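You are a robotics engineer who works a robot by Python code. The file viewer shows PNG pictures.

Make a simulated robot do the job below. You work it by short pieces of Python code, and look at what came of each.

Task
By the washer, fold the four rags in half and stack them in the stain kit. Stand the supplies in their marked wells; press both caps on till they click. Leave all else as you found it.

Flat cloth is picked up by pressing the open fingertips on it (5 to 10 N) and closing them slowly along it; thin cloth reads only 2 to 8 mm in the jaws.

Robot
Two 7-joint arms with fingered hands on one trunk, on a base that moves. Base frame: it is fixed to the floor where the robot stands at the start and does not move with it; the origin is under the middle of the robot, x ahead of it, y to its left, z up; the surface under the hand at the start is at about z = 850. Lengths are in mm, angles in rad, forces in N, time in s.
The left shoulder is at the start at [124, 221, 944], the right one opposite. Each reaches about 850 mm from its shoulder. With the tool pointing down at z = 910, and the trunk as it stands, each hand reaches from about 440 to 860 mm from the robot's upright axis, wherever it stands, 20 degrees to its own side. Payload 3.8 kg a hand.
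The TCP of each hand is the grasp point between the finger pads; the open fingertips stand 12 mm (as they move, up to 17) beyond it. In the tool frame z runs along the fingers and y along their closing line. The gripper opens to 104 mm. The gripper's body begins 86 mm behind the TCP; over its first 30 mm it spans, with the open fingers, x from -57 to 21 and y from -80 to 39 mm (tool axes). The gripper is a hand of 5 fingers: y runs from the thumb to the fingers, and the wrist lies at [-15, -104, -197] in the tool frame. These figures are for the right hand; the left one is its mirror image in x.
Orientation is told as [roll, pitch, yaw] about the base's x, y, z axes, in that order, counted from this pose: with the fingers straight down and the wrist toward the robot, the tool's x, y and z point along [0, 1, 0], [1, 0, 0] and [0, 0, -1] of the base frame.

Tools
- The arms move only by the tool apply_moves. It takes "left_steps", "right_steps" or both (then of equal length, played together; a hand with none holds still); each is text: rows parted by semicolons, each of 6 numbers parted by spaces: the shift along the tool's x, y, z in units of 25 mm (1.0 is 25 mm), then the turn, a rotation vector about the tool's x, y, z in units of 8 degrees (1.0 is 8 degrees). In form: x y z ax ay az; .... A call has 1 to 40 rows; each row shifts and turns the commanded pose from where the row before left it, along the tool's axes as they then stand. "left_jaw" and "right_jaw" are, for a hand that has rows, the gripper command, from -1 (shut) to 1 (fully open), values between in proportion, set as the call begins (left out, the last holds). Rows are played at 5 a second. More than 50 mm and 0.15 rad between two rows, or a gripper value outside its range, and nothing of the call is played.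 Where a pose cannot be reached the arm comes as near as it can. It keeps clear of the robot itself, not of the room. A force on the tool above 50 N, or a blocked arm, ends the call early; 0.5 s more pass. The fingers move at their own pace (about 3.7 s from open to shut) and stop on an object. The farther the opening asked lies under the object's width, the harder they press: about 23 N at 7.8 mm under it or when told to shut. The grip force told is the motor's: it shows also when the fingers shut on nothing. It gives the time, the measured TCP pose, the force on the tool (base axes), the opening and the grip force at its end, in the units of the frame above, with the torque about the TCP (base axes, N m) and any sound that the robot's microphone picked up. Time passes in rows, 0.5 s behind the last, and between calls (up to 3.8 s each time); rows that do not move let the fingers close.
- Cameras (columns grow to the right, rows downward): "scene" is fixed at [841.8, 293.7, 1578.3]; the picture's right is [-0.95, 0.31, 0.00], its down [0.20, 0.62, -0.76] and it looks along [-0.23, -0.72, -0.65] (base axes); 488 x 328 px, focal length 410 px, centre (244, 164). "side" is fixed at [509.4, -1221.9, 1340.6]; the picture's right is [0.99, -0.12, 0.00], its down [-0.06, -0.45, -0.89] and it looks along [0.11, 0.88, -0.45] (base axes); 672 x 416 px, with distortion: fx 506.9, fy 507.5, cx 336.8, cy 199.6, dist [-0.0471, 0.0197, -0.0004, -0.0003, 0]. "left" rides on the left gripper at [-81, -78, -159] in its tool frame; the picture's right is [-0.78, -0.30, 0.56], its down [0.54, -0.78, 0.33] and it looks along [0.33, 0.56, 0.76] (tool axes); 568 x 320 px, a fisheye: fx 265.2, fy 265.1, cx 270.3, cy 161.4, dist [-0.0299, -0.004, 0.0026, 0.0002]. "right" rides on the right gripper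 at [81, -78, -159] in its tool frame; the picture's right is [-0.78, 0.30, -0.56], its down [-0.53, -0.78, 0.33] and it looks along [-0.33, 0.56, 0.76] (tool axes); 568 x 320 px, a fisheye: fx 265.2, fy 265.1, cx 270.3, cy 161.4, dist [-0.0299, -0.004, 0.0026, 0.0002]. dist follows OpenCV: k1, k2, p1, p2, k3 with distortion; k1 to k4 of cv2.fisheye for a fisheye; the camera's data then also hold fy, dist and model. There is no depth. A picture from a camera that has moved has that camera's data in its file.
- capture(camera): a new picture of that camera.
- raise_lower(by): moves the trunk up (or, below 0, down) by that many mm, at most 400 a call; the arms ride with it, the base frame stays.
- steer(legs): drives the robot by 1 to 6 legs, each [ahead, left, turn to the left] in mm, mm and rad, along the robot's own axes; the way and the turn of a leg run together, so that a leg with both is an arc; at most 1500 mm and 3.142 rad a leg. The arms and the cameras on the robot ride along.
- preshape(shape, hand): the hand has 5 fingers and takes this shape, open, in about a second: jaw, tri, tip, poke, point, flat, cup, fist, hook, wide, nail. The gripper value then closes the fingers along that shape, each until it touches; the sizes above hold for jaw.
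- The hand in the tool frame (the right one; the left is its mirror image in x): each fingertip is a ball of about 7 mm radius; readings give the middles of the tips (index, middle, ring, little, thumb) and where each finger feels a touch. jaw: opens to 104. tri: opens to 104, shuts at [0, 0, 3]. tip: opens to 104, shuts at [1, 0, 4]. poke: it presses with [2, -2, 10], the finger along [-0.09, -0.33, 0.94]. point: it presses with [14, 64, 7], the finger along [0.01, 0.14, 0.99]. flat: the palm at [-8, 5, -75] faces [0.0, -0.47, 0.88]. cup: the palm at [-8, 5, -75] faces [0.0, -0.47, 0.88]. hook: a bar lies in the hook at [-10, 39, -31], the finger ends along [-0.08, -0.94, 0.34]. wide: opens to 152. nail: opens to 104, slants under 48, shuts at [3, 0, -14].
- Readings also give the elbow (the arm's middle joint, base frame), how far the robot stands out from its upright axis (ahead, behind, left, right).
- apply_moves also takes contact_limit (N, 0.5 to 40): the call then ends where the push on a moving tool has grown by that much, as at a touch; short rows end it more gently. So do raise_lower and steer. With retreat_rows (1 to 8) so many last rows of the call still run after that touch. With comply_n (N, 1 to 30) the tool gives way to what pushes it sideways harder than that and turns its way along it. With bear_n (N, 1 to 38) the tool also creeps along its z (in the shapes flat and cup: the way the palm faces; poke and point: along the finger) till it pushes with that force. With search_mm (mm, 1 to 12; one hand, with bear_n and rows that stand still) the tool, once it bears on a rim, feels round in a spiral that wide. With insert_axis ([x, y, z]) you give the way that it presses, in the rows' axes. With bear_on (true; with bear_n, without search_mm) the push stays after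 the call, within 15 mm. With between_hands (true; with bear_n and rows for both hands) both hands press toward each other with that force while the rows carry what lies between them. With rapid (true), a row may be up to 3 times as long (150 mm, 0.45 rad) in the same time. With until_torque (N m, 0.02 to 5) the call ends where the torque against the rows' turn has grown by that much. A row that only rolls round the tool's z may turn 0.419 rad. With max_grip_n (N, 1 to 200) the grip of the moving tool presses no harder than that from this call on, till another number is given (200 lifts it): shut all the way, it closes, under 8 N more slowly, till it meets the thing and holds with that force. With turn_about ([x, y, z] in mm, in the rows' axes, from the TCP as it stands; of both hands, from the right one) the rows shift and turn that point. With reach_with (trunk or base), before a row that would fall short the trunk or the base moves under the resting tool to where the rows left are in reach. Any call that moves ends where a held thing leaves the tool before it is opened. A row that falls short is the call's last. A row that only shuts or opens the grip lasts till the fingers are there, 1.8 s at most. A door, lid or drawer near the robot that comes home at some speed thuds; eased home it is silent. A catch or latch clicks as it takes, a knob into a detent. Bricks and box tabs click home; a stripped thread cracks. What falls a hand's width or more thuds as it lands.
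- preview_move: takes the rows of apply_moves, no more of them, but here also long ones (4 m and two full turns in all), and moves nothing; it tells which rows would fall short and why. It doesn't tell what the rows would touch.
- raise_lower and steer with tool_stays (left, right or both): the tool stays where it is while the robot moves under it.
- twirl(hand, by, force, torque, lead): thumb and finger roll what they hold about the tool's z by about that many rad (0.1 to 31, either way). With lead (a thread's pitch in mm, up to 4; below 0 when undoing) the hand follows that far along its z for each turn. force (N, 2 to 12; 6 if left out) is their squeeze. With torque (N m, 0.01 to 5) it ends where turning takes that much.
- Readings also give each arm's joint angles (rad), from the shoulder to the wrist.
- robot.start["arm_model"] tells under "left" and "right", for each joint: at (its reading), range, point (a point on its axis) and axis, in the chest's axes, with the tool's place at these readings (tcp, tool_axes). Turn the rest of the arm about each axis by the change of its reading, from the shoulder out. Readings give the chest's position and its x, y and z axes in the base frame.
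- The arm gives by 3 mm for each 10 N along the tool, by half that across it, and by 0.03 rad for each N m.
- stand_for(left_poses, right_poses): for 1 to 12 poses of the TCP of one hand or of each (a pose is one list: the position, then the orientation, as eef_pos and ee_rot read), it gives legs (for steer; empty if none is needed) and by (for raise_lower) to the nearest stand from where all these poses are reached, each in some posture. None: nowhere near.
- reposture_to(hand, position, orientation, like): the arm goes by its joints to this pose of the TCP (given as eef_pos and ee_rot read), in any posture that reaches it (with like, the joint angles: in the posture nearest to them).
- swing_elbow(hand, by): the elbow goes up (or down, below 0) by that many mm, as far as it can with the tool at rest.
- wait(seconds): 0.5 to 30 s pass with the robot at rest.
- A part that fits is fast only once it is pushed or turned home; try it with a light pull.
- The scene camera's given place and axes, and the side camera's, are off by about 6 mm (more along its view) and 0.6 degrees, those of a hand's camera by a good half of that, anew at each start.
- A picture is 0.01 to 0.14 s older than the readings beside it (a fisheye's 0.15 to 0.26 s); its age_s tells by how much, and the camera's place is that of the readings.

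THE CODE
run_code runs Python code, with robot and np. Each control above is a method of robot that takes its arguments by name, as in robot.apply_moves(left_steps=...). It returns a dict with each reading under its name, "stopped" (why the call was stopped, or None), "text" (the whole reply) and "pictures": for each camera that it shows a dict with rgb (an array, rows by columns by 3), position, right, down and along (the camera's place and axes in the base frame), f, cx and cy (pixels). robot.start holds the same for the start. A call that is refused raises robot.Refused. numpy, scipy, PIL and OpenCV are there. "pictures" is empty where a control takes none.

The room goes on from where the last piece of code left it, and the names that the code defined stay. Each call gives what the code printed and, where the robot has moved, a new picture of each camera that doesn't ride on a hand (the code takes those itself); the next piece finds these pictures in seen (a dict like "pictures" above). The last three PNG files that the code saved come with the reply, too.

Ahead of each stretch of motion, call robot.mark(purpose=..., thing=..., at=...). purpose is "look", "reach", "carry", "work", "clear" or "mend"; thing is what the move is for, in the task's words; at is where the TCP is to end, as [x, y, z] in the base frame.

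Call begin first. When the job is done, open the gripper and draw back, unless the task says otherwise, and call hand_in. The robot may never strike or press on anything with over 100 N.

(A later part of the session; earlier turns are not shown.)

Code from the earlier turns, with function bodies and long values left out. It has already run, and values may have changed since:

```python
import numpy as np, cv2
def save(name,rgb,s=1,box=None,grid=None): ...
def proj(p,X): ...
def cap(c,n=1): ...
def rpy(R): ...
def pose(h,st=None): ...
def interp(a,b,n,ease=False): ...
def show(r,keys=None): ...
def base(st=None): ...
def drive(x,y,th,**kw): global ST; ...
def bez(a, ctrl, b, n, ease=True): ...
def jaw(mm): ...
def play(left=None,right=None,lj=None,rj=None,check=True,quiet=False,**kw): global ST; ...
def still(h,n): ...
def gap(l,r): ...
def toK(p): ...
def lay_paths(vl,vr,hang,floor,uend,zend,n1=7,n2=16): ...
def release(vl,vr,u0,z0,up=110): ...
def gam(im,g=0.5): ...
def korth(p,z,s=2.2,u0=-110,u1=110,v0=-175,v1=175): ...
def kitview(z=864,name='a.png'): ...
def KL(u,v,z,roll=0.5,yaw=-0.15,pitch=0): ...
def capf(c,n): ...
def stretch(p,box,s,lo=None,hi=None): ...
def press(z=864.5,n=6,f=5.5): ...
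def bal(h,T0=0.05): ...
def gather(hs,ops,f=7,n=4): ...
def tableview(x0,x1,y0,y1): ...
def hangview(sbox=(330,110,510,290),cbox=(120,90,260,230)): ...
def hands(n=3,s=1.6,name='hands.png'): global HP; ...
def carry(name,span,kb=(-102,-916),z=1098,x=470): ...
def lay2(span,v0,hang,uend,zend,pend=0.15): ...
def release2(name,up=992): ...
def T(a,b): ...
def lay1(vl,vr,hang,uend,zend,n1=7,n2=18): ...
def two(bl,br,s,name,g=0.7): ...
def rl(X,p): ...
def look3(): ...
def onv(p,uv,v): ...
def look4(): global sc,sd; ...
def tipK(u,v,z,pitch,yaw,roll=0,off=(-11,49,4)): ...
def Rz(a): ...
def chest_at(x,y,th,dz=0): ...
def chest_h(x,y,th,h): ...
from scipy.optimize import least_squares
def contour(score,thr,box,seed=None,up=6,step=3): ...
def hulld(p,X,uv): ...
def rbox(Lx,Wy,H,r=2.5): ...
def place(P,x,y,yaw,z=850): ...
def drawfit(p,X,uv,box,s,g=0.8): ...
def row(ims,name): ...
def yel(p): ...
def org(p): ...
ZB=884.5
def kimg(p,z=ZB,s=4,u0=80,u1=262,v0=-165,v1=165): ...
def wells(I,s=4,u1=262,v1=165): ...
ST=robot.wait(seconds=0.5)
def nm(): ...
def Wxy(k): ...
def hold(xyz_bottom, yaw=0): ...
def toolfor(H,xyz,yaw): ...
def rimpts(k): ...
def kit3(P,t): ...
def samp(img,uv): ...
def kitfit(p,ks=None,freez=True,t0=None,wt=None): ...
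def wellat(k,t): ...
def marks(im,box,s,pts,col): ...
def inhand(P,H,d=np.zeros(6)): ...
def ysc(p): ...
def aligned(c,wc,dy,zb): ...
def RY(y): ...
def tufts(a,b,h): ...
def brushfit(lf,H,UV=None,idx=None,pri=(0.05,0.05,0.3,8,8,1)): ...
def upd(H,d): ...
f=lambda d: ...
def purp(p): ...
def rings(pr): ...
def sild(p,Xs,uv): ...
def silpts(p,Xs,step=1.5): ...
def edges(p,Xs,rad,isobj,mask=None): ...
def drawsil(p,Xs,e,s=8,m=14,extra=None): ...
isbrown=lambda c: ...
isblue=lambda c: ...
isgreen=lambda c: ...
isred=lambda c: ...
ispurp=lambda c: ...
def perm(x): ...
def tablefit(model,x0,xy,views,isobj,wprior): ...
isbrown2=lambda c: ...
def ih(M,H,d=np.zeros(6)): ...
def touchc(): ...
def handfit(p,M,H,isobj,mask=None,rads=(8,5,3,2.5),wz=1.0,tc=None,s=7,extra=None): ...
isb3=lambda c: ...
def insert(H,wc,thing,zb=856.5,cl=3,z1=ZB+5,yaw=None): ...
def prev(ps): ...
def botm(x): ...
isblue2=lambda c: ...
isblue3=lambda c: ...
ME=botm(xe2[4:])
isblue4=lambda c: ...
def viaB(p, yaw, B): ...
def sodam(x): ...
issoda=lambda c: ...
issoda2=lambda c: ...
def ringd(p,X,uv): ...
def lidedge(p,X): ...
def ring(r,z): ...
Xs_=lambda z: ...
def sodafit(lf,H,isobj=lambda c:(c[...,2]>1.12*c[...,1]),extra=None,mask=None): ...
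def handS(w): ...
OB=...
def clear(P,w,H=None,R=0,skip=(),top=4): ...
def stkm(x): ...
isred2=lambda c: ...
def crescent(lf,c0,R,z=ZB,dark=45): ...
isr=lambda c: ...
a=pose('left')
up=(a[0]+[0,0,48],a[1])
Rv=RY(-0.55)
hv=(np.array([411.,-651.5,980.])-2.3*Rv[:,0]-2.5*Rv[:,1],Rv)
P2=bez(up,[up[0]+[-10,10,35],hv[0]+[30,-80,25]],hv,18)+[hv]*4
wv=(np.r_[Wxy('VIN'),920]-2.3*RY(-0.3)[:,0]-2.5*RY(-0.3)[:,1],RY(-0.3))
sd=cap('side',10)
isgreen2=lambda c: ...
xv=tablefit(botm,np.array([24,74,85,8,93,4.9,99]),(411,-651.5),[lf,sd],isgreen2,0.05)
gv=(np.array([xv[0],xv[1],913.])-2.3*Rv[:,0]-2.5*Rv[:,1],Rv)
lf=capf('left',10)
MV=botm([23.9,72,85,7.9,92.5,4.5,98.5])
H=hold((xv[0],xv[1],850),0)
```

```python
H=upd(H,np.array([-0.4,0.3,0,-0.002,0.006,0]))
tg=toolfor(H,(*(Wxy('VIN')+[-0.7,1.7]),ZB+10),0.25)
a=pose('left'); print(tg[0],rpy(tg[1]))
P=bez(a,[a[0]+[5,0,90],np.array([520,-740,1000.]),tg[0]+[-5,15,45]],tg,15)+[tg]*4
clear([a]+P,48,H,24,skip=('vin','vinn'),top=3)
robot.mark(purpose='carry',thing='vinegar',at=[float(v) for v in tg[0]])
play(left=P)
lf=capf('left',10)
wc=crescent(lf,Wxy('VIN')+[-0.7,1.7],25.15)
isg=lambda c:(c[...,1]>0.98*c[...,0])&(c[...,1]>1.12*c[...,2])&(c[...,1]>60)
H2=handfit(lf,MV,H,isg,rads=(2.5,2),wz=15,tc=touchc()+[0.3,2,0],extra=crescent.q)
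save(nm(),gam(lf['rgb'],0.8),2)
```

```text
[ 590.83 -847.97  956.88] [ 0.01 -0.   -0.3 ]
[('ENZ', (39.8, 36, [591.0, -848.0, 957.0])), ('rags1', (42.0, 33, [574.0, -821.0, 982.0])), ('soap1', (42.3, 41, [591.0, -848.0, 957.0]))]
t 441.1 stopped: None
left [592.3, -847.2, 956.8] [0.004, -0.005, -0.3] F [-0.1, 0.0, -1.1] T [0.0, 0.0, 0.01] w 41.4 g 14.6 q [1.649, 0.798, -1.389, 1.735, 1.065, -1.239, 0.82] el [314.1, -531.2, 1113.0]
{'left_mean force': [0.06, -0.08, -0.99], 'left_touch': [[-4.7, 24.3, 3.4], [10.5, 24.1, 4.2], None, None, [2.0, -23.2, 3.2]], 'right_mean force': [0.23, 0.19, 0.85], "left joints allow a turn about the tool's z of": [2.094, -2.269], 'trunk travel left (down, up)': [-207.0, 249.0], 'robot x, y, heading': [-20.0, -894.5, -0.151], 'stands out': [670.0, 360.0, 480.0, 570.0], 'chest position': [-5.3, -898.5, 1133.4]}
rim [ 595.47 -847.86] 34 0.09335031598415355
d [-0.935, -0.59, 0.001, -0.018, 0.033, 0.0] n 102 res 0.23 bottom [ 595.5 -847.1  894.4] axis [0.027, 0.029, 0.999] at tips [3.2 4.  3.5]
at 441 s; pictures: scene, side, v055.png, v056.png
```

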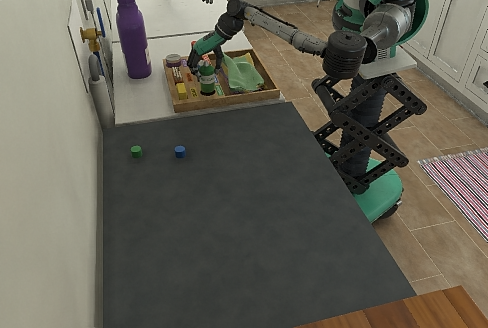

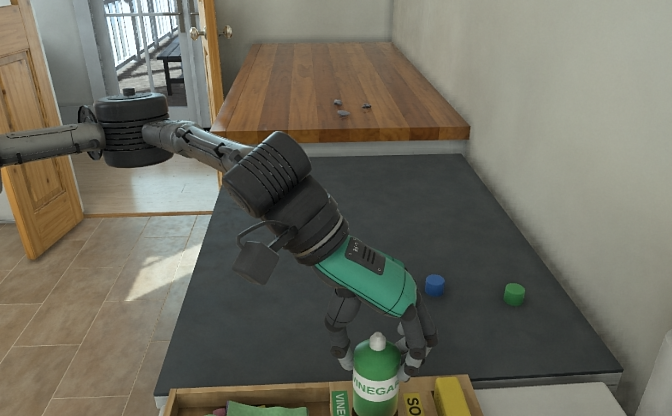

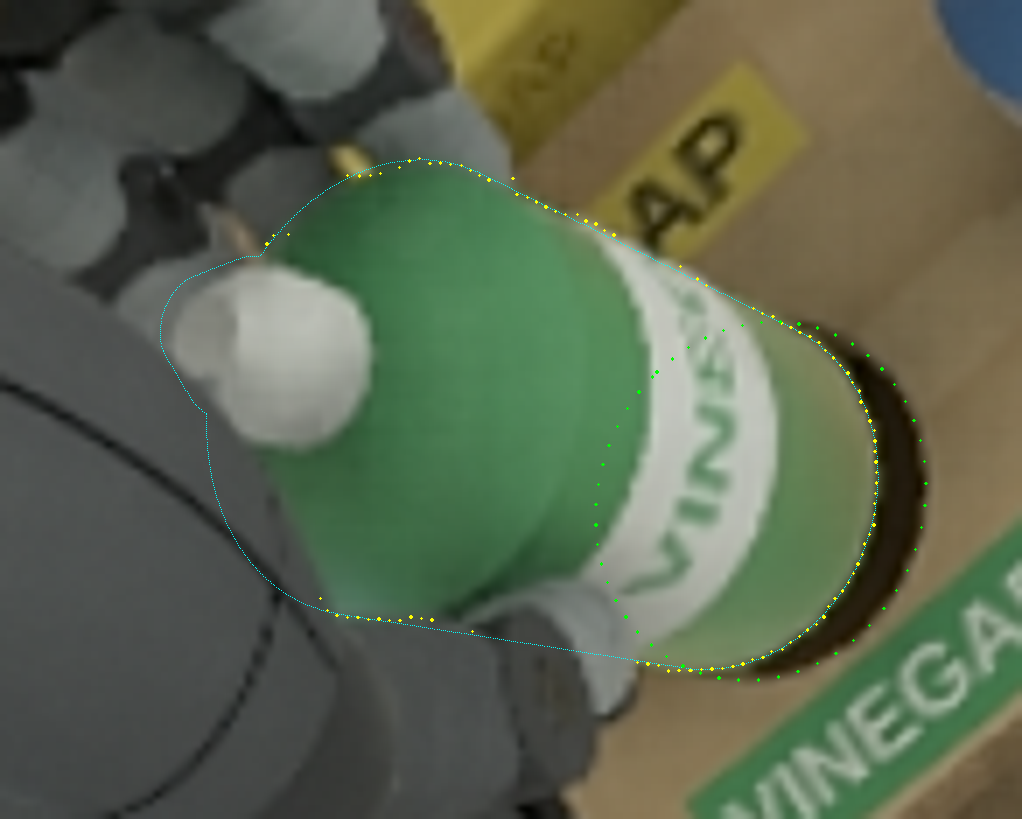

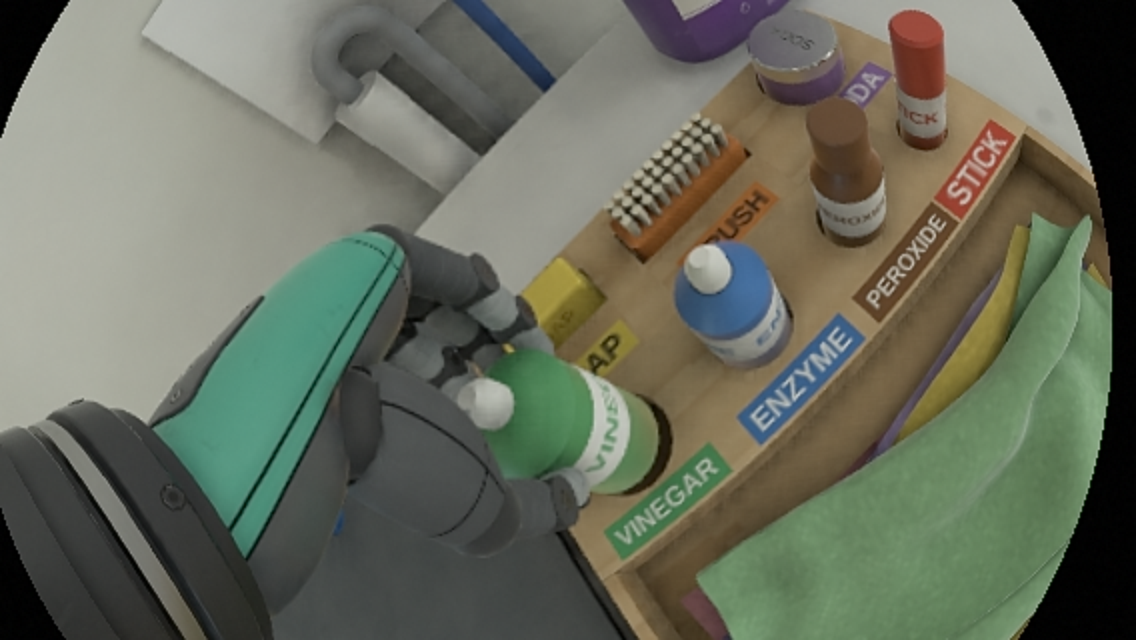

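```python
H=upd(H,np.array([-0.75,-0.4,0,-0.005,0.008,0]))
insert(H,wc,'vinegar',z1=ZB+5)
lf=capf('left',6); drawsil(lf,ih(MV,H),None,6,30).save(nm())
```

```text
from [ 595.7 -847.   894.4] to [ 595.5 -847.9  884.5]
t 444.1 stopped: stopped in row 11 (left hand): the force on the tool changed by as much as was asked; the commanded pose now lies on the row's line, as far along as the tool got
left [591.5, -849.6, 922.5] [0.012, -0.004, -0.3] F [0.0, -0.2, -0.4] T [0.05, 0.03, 0.02] w 41.4 g 15.2 q [1.59, 0.792, -1.412, 1.737, 0.997, -1.196, 0.85] el [314.0, -532.1, 1099.0]
{'left_touch': [[-4.9, 23.8, 3.4], [11.0, 23.3, 4.4], None, None, [1.3, -22.8, 2.7]], "left joints allow a turn about the tool's z of": [2.094, -2.269], 'trunk travel left (down, up)': [-207.0, 249.0], 'robot x, y, heading': [-20.0, -894.5, -0.151], 'stands out': [670.0, 360.0, 480.0, 570.0], 'chest position': [-5.5, -898.5, 1133.4], 'stopped in row 11 (left hand)': "the force on the tool changed by as much as was asked; the commanded pose now lies on the row's line, as far along as the tool got"}
bottom [ 595.  -848.9  860.1] [[-4.9, 23.8, 3.4], [11.0, 23.3, 4.4], None, None, [1.3, -22.8, 2.7]]
at 444 s; pictures: scene, side, v057.png
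```

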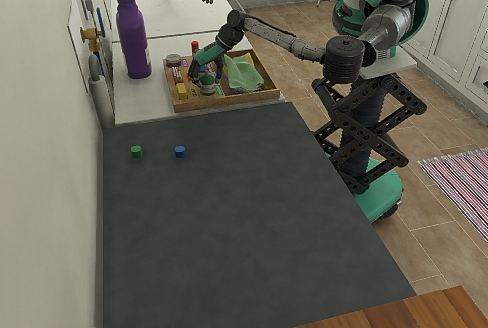

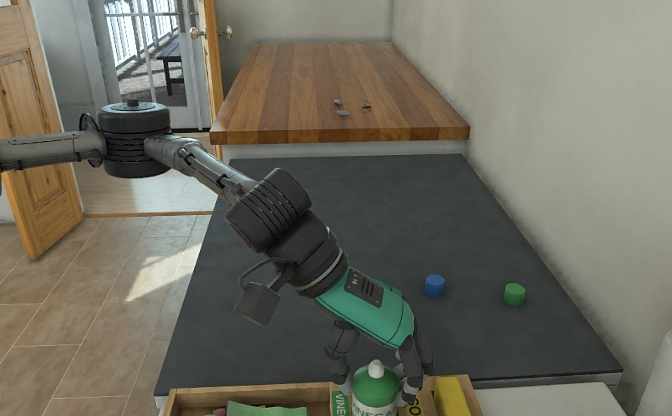

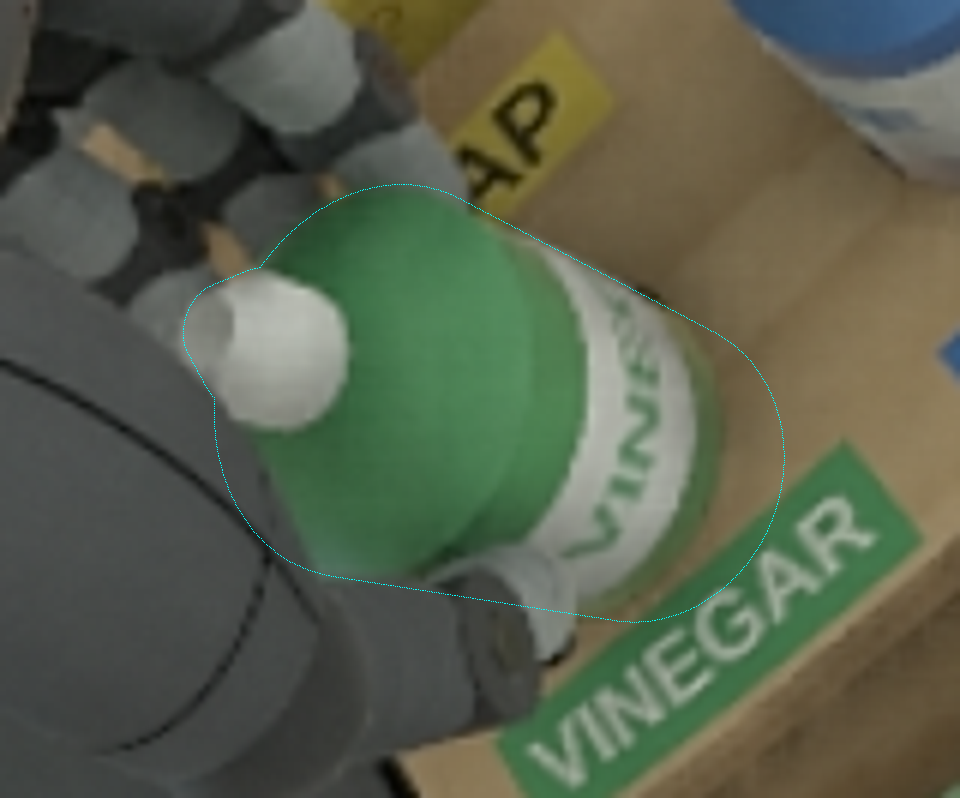

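```python
OB.pop('vin');OB.pop('vinn'); OB['VIN']=(*Wxy('VIN'),24,945); OB['VINn']=(*Wxy('VIN'),8,959)
a=pose('left'); up=(a[0]+[0,0,54],a[1]); Rc=RY(0.0)
hc=(np.array([738.5,-602.5,900.])-2.3*Rc[:,0]-2.5*Rc[:,1],Rc)
P2=bez(up,[up[0]+[10,20,25],hc[0]+[-25,-45,70]],hc,15)+[hc]*4
clear([up]+P2,62)
prev([up]+P2[:-4]+[(hc[0]-[0,0,35],Rc)])
robot.mark(purpose='clear',thing='vinegar',at=[float(v) for v in up[0]])
play(left=still('left',4)+interp(a,up,3),lj=jaw(63),quiet=True)
robot.mark(purpose='reach',thing='blue cap',at=[float(v) for v in hc[0]])
play(left=P2,lj=jaw(48))
lf=capf('left',10); sd=cap('side',10)
save(nm(),gam(lf['rgb'],0.8),2)
isb5=lambda c:(c[...,2]>1.3*c[...,0])
xc=tablefit(stkm,np.array([13.5,21]),(738.5,-602.5),[lf,sd],isb5,0.1)
```

```text
[('VIN', (21.8, 0, [592.0, -850.0, 976.0])), ('VINn', (22.5, 0, [592.0, -850.0, 976.0])), ('ENZ', (54.4, 0, [592.0, -850.0, 976.0])), ('ENZn', (59.8, 0, [592.0, -850.0, 976.0]))]
every row is in reach
left fingertips at the last pose, as now bent (base frame): [[764.0, -611.0, 862.0], [765.0, -593.0, 862.0], [758.0, -577.0, 865.0], [760.0, -562.0, 878.0], [708.0, -604.0, 863.0]]
t 450.9 stopped: None
left [736.2, -603.4, 901.2] [0.004, 0.0, 0.0] F [0.1, -0.2, 0.4] T [0.03, 0.03, 0.02] w 47.7 g 0.0 q [1.545, 0.817, -1.307, 0.976, 1.187, -0.986, 0.344] el [308.2, -524.8, 1093.9]
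{'left_mean force': [0.0, -0.06, 0.26], 'right_mean force': [0.35, 0.09, 0.84], "left joints allow a turn about the tool's z of": [0.698, -1.222], 'trunk travel left (down, up)': [-207.0, 249.0], 'robot x, y, heading': [-20.0, -894.5, -0.151], 'stands out': [770.0, 360.0, 480.0, 570.0], 'chest position': [-6.0, -898.3, 1134.5]}
[741.1, -601.4, 0.3, 3.7, 14.4, 22.6] [75, 44] 0.21787757939324592
at 451 s; pictures: scene, side, v058.png, v059.png
```

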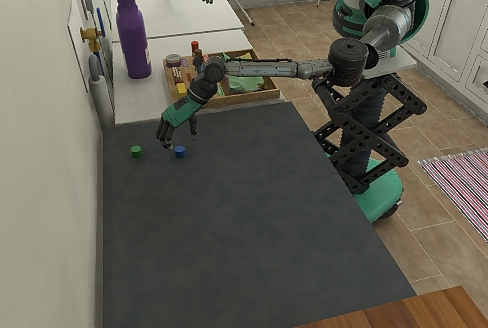

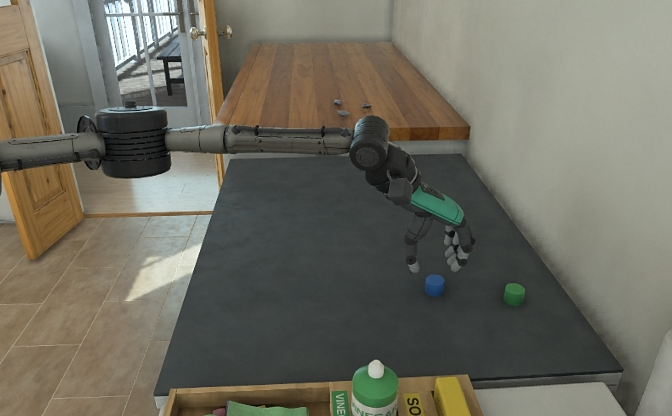

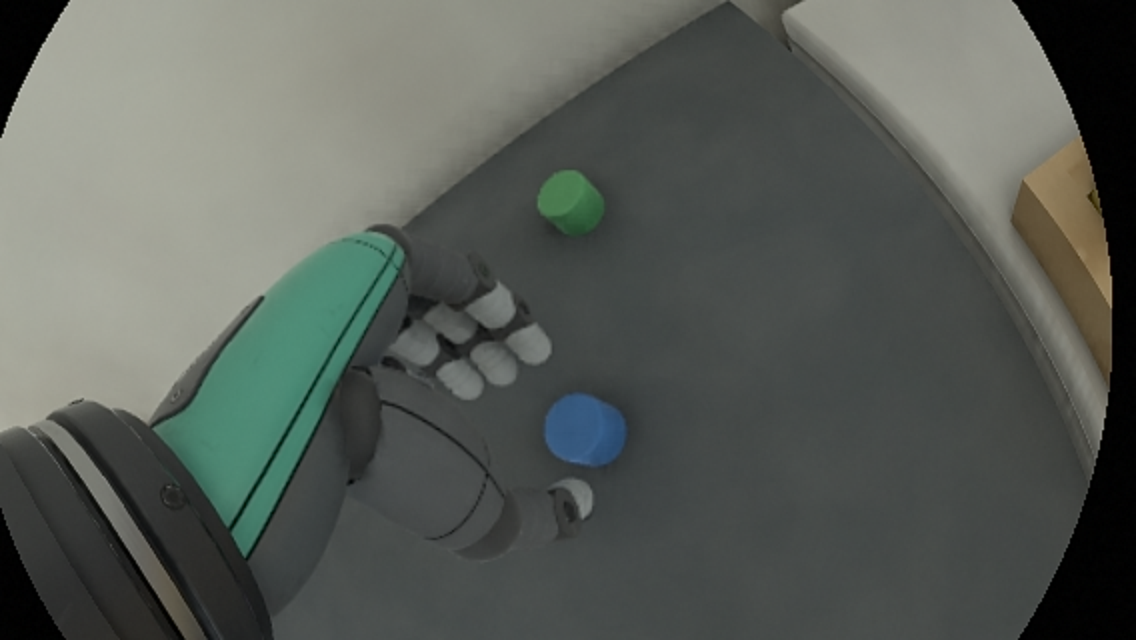

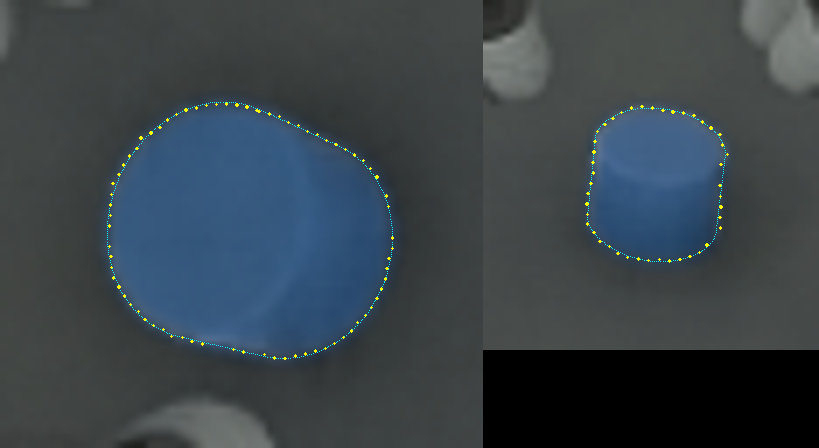

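```python
gc=(np.array([xc[0],xc[1],867.])-2.5*Rc[:,0]-2.8*Rc[:,1],Rc)
robot.mark(purpose='reach',thing='blue cap',at=[float(v) for v in gc[0]])
play(left=interp(pose('left'),gc,4,ease=True),lj=jaw(39),contact_limit=4)
if ST['stopped'] is None:
    play(left=[gc]*8,lj=jaw(10),max_grip_n=22)
    print(ST['left_touch'],ST['left_fingertips'],touchc())
lf=capf('left',10)
MC=stkm([14.3,22.5]); H=hold((xc[0],xc[1],850),0)
H2=handfit(lf,MC,H,isb5,tc=touchc()+[0.3,2.3,0],wz=15,rads=(5,3,2.5),s=12)
```

```text
t 452.8 stopped: None
left [737.7, -604.2, 866.8] [0.004, 0.0, 0.002] F [0.0, -0.2, 0.8] T [0.06, 0.05, 0.03] w 39.6 g 0.0 q [1.487, 0.792, -1.306, 0.939, 1.175, -0.922, 0.342] el [310.0, -531.0, 1081.0]
{"left joints allow a turn about the tool's z of": [0.524, -1.047], 'trunk travel left (down, up)': [-207.0, 249.0], 'robot x, y, heading': [-20.0, -894.5, -0.151], 'stands out': [770.0, 360.0, 470.0, 570.0], 'chest position': [-6.1, -898.2, 1134.5]}
t 454.5 stopped: None
left [738.7, -604.1, 867.1] [-0.005, 0.003, 0.0] F [-0.2, -0.1, 0.4] T [0.03, -0.01, 0.02] w 22.5 g 15.4 q [1.487, 0.787, -1.3, 0.925, 1.187, -0.923, 0.33] el [310.9, -531.9, 1081.1]
{'left_mean force': [-0.06, -0.18, 0.49], 'left_touch': [[-4.7, 14.3, 1.7], [9.8, 13.5, 3.5], None, None, [0.4, -11.3, 0.7]], 'right_mean force': [0.32, 0.14, 0.82], "left joints allow a turn about the tool's z of": [0.524, -1.047], 'trunk travel left (down, up)': [-207.0, 249.0], 'robot x, y, heading': [-20.0, -894.5, -0.151], 'stands out': [770.0, 360.0, 470.0, 570.0], 'chest position': [-6.0, -898.3, 1134.5]}
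[[-4.7, 14.3, 1.7], [9.8, 13.5, 3.5], None, None, [0.4, -11.3, 0.7]] [[-6.9, 17.3, 3.1], [10.8, 18.4, 4.0], [27.4, 14.4, 0.3], [42.1, 14.7, -11.9], [-1.0, -15.6, 2.1]] [ 1.91  2.31 13.69]
d [-0.788, 0.945, -0.003, -0.093, 0.068, 0.0] n 62 res 0.26 bottom [ 742.  -602.1  850. ] axis [0.068, 0.093, 0.993] at tips [3.2 4.3 3.5]
at 455 s; pictures: scene, side, v060.png
```

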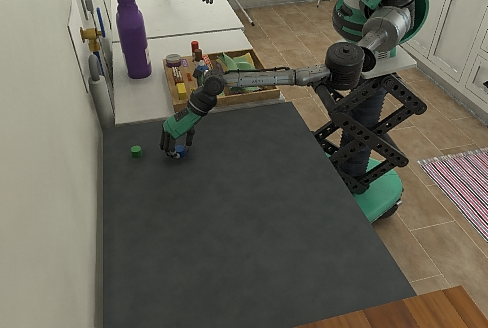

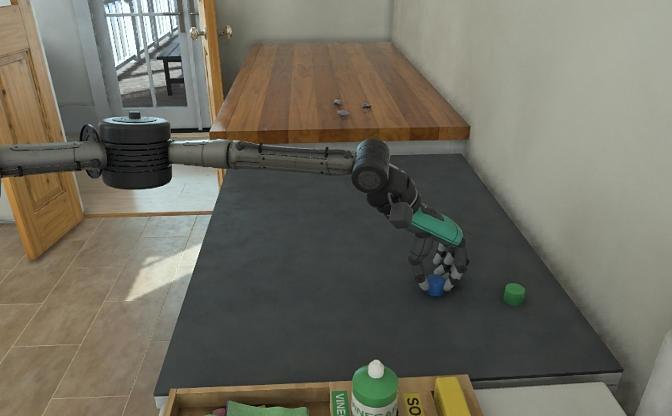

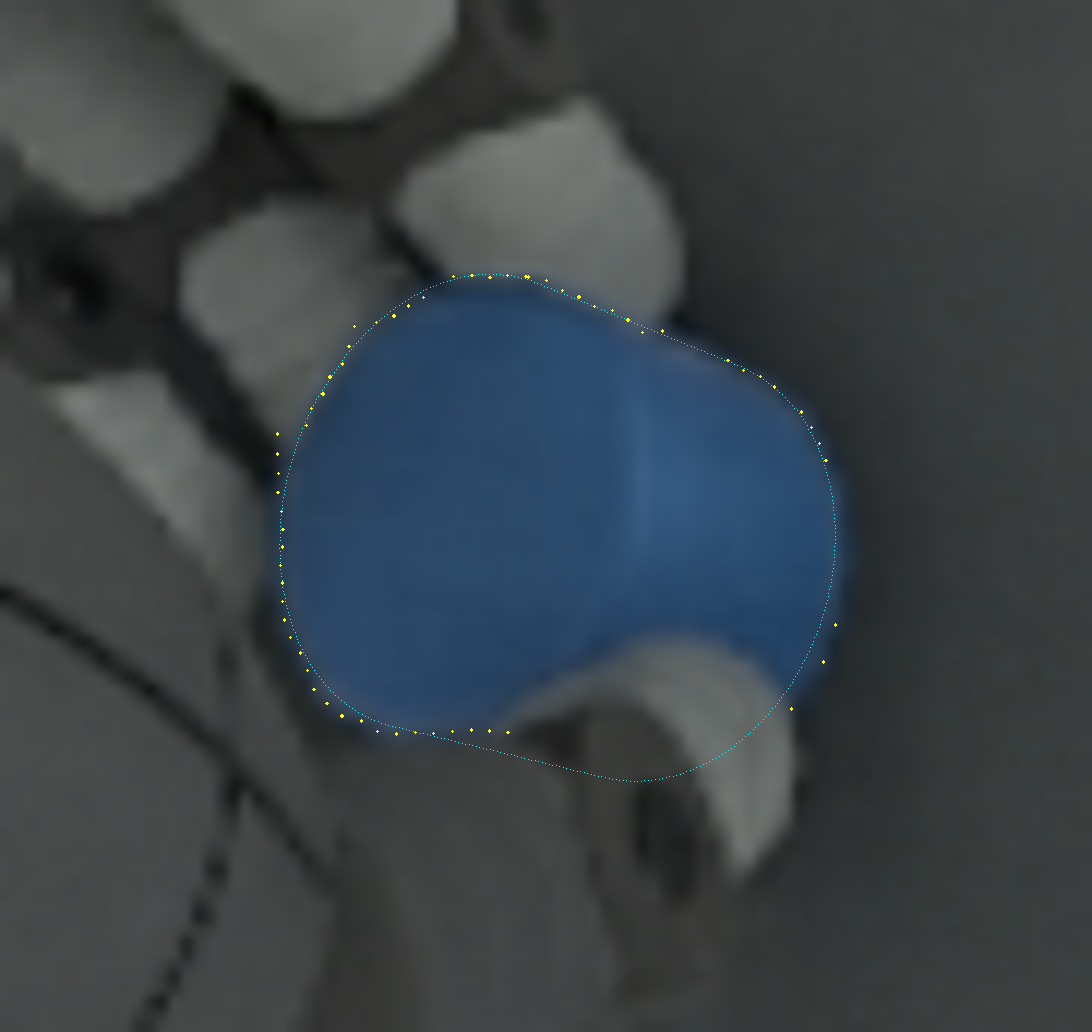

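```python
lf=capf('left',16); sd=cap('side',16)
def blu(p): r=p['rgb'].astype(float); return (r[...,2]-r[...,0])
s=blu(lf); bx=(235,160,315,235); thr=0.45*np.percentile(s[160:235,235:315],88); c=contour(s,thr,bx,step=5)
im1=marks(save(None,gam(lf['rgb'],.7),10,bx,10),bx,10,c,(255,255,0))
bx2=(412,268,460,305); im2=save(None,gam(sd['rgb'],.7),18,bx2,10)
q,_=silpts(sd,[P+[xc[2],xc[3],0] for P in ih(MC,H)],0.3); marks(im2,bx2,18,q,(0,255,255))
q,_=silpts(lf,ih(MC,H),0.5); marks(im1,bx,10,q,(0,255,255))
marks(im1,bx,10,proj(lf,inhand(ring(13.8,22.3),H)[0])[::2],(255,0,0))
row([im1,im2],nm())
```

```text
at 455 s; pictures: v061.png
```

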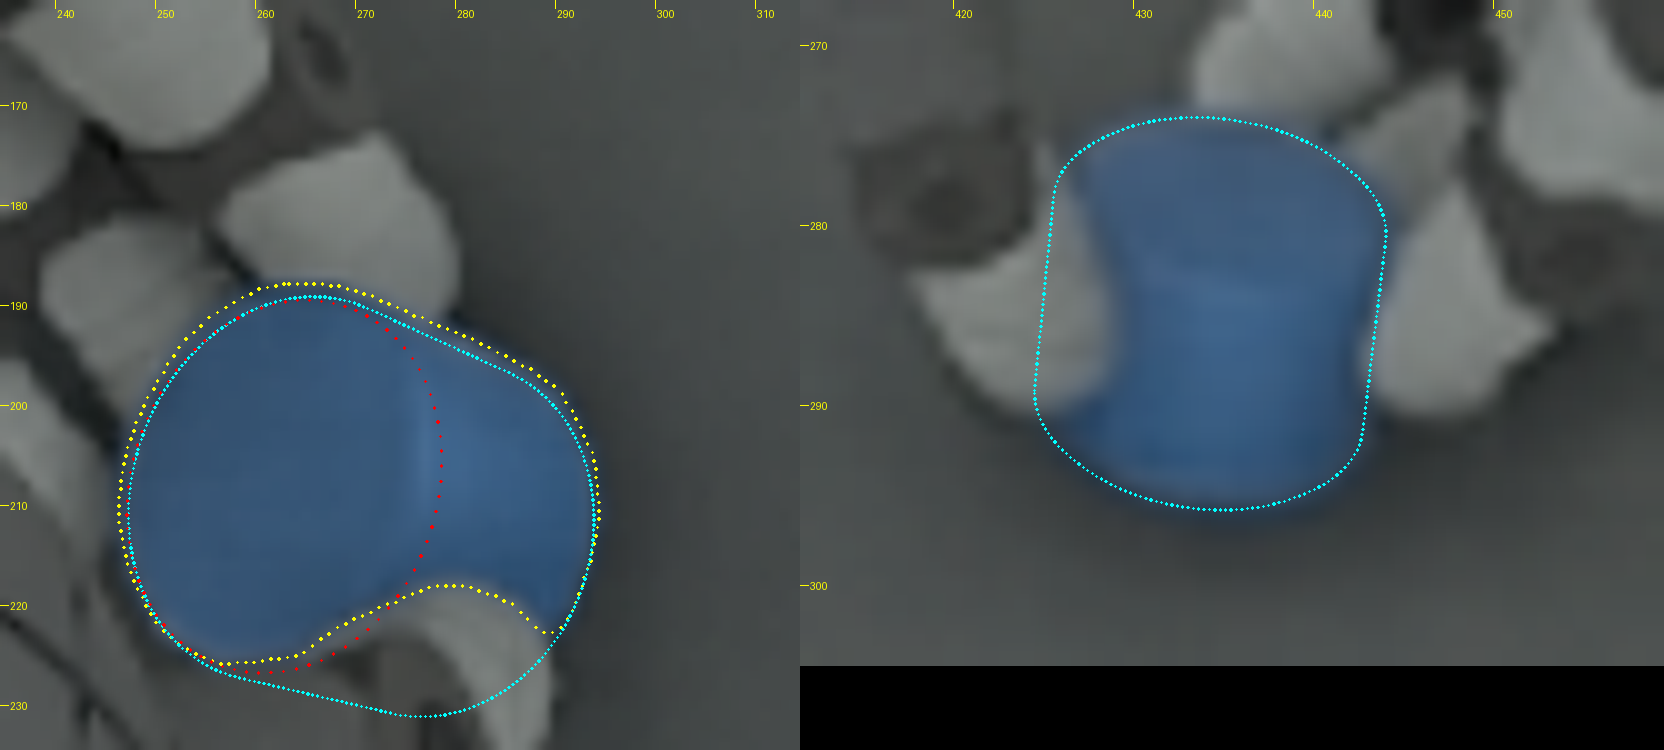

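```python
def capfit(lf,H,s,keep=None,bleed=0.35,wt=12,extra=None,thr=None):
    bx=(235,160,315,235); thr=thr or 0.45*np.percentile(s[185:225,250:290],70); c=contour(s,thr,bx,step=5,seed=(266,205))
    k=~((c[:,1]>215)&(c[:,0]>257)&(c[:,0]<291.5))
    if keep is not None: k&=keep(c)
    c=c[k]
    f=lambda v:np.r_[sild(lf,ih(MC,H,np.r_[v,0]),c)-bleed,v[2]*5,v[3]*wt,v[4]*wt]
    r=least_squares(f,np.zeros(5),loss='cauchy',f_scale=0.5,x_scale=[1,1,1,.02,.02]); d=np.r_[r.x,0]; H2=upd(H,d)
    _,cc,Ro=inhand(MC[0],H2); print('d',np.round(d,3).tolist(),len(c),'res %.2f'%np.median(abs(r.fun)),np.round(cc,1),np.round(Ro[:,2],3).tolist())
    drawsil(lf,ih(MC,H2),c,10,26,extra).save(nm()); return H2
H2=capfit(lf,H,blu(lf))
B1=(13,-856,-0.496); b=base()
ENZT=860.3+93.5
tg=toolfor(H2,(590.4,-929.2,ENZT+8),-0.3)
pre=viaB(tg[0]+[0,0,14],rpy(tg[1])[2],B1); print(tg[0],rpy(tg[1]),pre[0],rpy(pre[1]))
a=pose('left')
P=bez(a,[a[0]+[0,0,90],pre[0]+[50,45,5]],pre,12)
clear([a]+P,28,H2,14)
```

```text
d [-0.835, 0.312, -0.919, -0.022, 0.007, 0.0] 115 res 0.09 [ 741.4 -602.2  850.9] [0.007, 0.022, 1.0]
[ 587.04 -930.53  977.91] [ 0.02 -0.   -0.3 ] [ 545.42 -770.5   991.91] [0.   0.   0.04]
[('VIN', (61.4, 0, [545.0, -770.0, 992.0])), ('VINn', (68.3, 0, [545.0, -770.0, 992.0])), ('rags1', (94.4, 35, [545.0, -770.0, 992.0])), ('soap1', (126.3, 0, [579.0, -741.0, 990.0]))]
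at 455 s; pictures: v062.png
```

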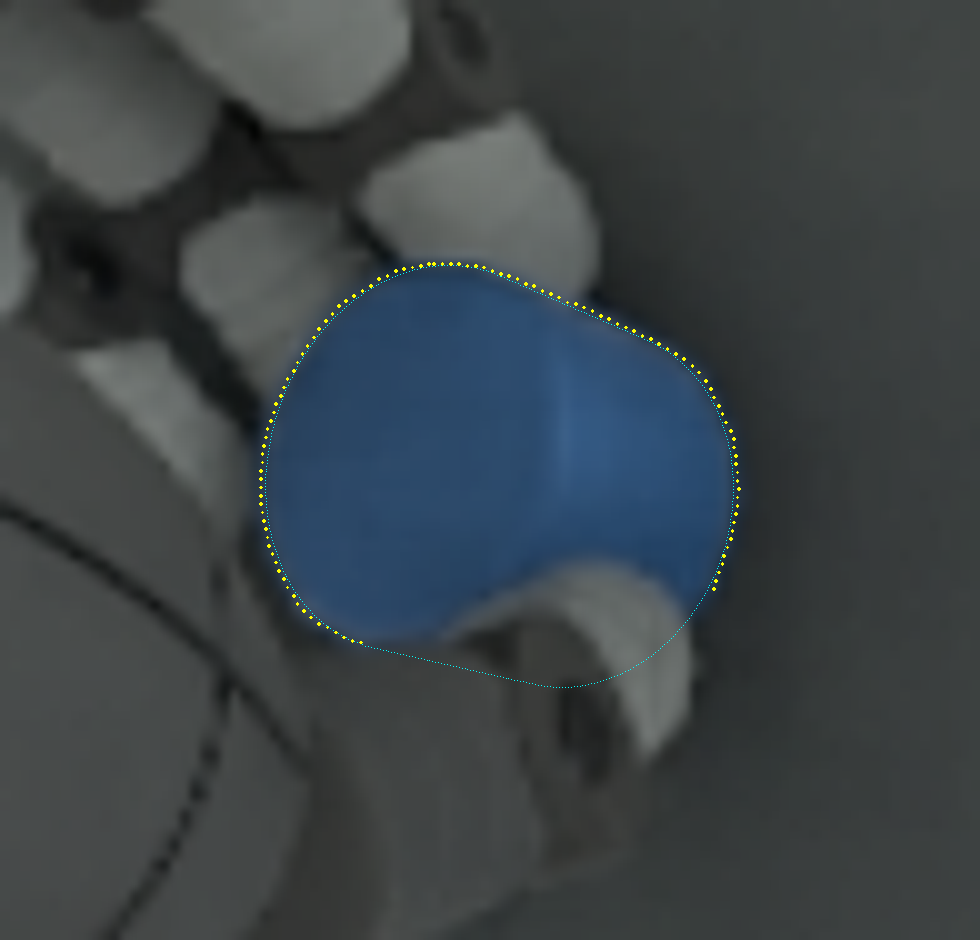

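```python
H=H2
robot.mark(purpose='carry',thing='blue cap',at=[float(v) for v in tg[0]])
play(left=P,lj=jaw(8),quiet=True)
drive(*B1); show(ST); print(ST['left_touch'])
lf=capf('left',10)
save(nm(),gam(lf['rgb'],0.8),2)
XE=lambda x,y:[P_+[x,y,860.3] for P_ in ME]
im=drawsil(lf,XE(590.4,-929.2),None,8,40,silpts(lf,ih(MC,H),1)[0]); im.save(nm())
```

```text
t 458.9 stopped: None
left [586.1, -931.1, 991.6] [0.003, -0.005, -0.297] F [-0.2, -0.2, 0.3] T [0.03, 0.0, 0.02] w 19.8 g 15.5 q [1.696, 1.009, -1.344, 1.998, 1.035, -1.496, 1.148] el [431.0, -568.1, 1126.0]
right [303.5, -1392.1, 1015.9] [0.006, -0.094, 0.407] F [0.7, 0.0, 0.8] T [-0.03, 0.16, 0.05] w 84.9 g 0.1 q [1.337, 1.379, -0.904, 1.703, 1.95, -1.237, -0.611] el [-106.0, -1365.0, 1112.9]
{'left_touch': [[-2.8, 14.1, 3.3], [10.2, 13.6, 4.0], None, None, [0.2, -11.9, 2.0]], 'trunk travel left (down, up)': [-206.0, 250.0], 'robot x, y, heading': [5.4, -859.7, -0.492], 'stands out': [600.0, 380.0, 520.0, 570.0], 'chest position': [24.6, -865.1, 1132.8]}
[[-2.8, 14.1, 3.3], [10.2, 13.6, 4.0], None, None, [0.2, -11.9, 2.0]]
at 459 s; pictures: scene, side, v063.png, v064.png
```

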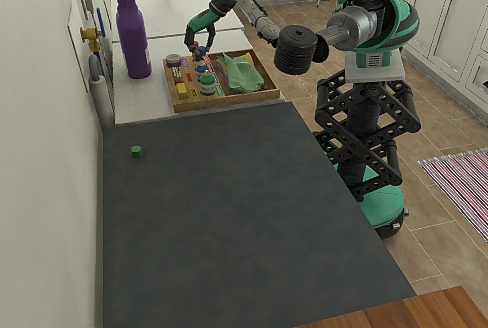

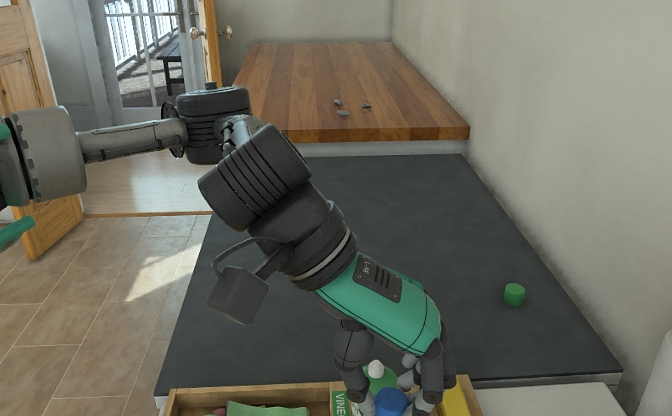

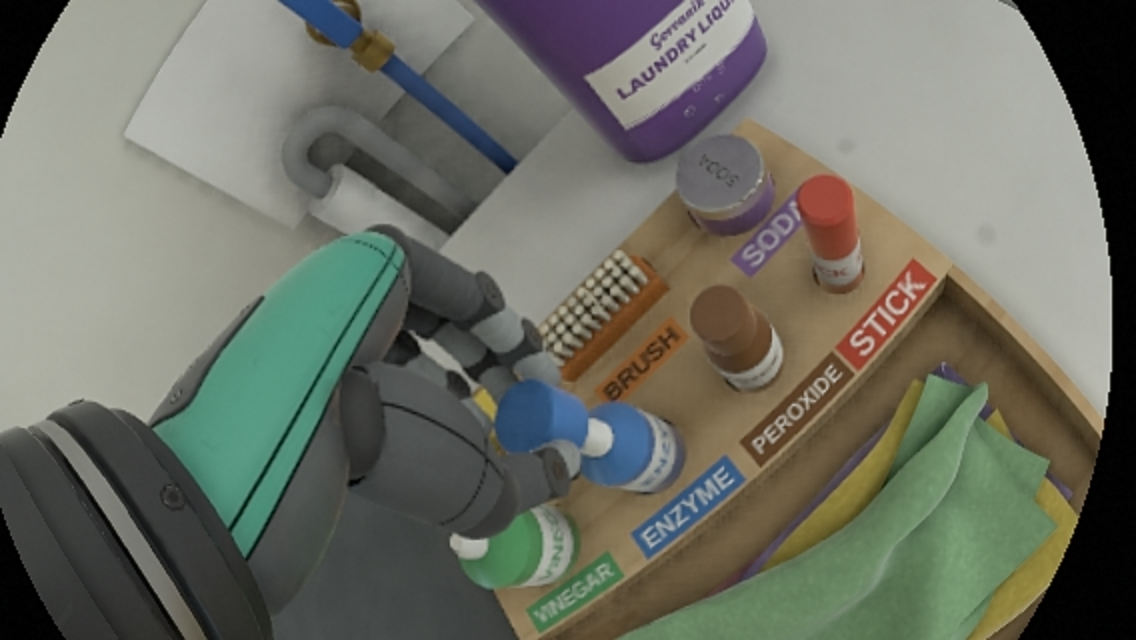

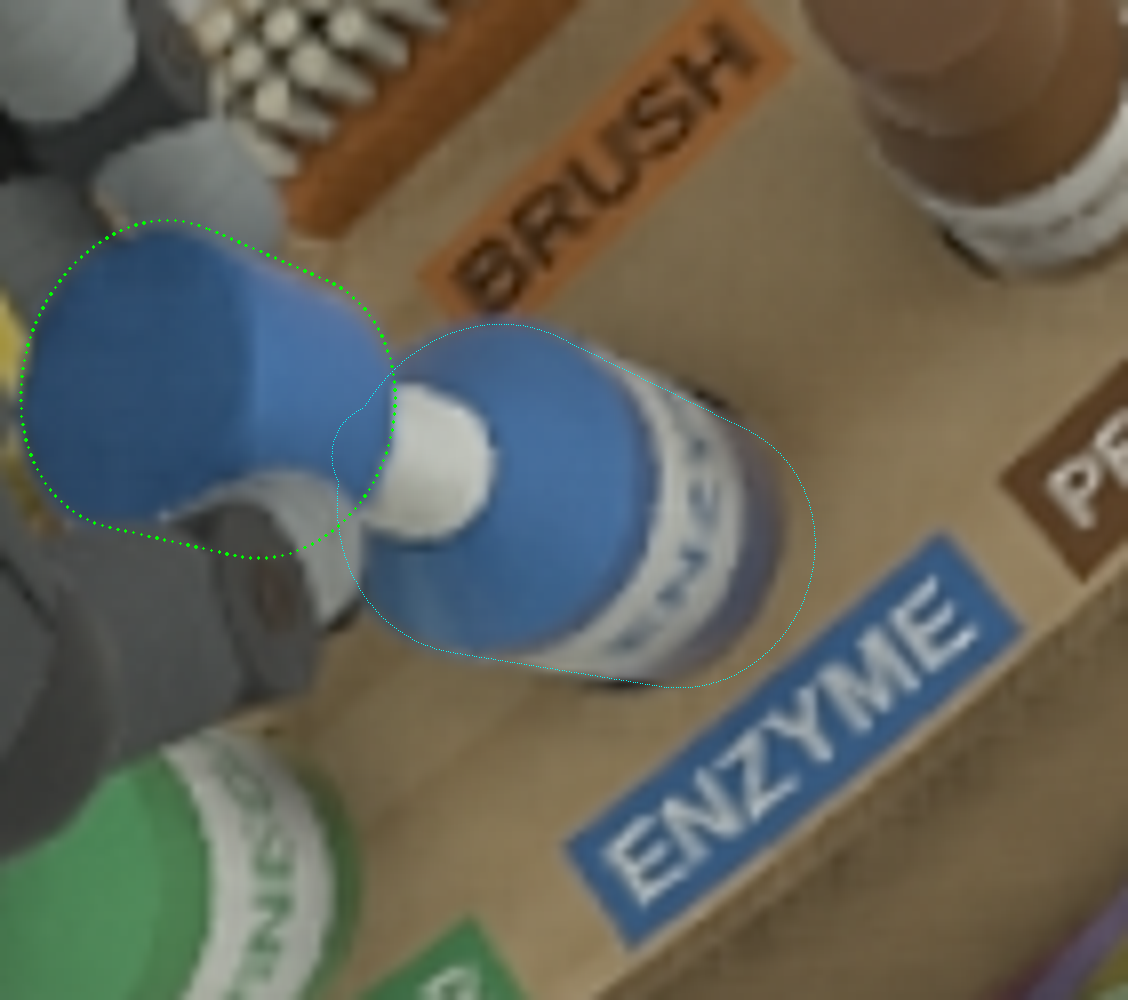

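```python
def nozfit(lf,M,xy,z0=860.3,bx=(280,200,320,240),keep=None):
    s=lf['rgb'].min(-1); thr=0.5*(np.percentile(s[bx[1]:bx[3],bx[0]:bx[2]],97)+55); c=contour(s,thr,bx,step=4,seed=proj(lf,np.array([[xy[0],xy[1],z0+M[1][:,2].min()+4]]))[0])
    capd=sild(lf,ih(MC,H),c); c=c[(capd>2)]
    if keep is not None: c=c[keep(c)]
    r=least_squares(lambda v:hulld(lf,M[1]+[v[0],v[1],z0],c),xy,loss='cauchy',f_scale=.4); print('nozzle',np.round(r.x,2),len(c),np.median(abs(r.fun)))
    return r.x,c
nx,c=nozfit(lf,ME,(590.4,-929.2),keep=lambda c:c[:,0]>294)
isbb=lambda c:(c[...,2]>0.92*c[...,0])
x=np.array([590.4,-929.2])
for rad in (3,2.5):
    e=edges(lf,XE(*x),rad,isbb,lambda e:(e[:,0]>297)&(e[:,0]<332)); r=least_squares(lambda v:sild(lf,XE(*v),e),x,loss='cauchy',f_scale=.4); x=r.x
print('body',x,len(e))
im=drawsil(lf,[ME[1]+[nx[0],nx[1],860.3]],c,12,32,np.vstack([silpts(lf,XE(*nx),0.7)[0]])); im.save(nm())
s=blu(lf).copy(); s[:,294:]=0
H2=capfit(lf,H,s,keep=lambda c:(c[:,0]<287)&~((c[:,0]>270)&(c[:,1]<200)),thr=22)
```

```text
nozzle [ 591.47 -928.99] 44 0.12901497306843623
body [ 590.84 -929.74] 42
d [-0.419, -0.313, 0.007, -0.001, -0.041, 0.0] 62 res 0.19 [ 589.  -930.3  975.5] [-0.035, 0.026, 0.999]
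at 459 s; pictures: v065.png, v066.png
```

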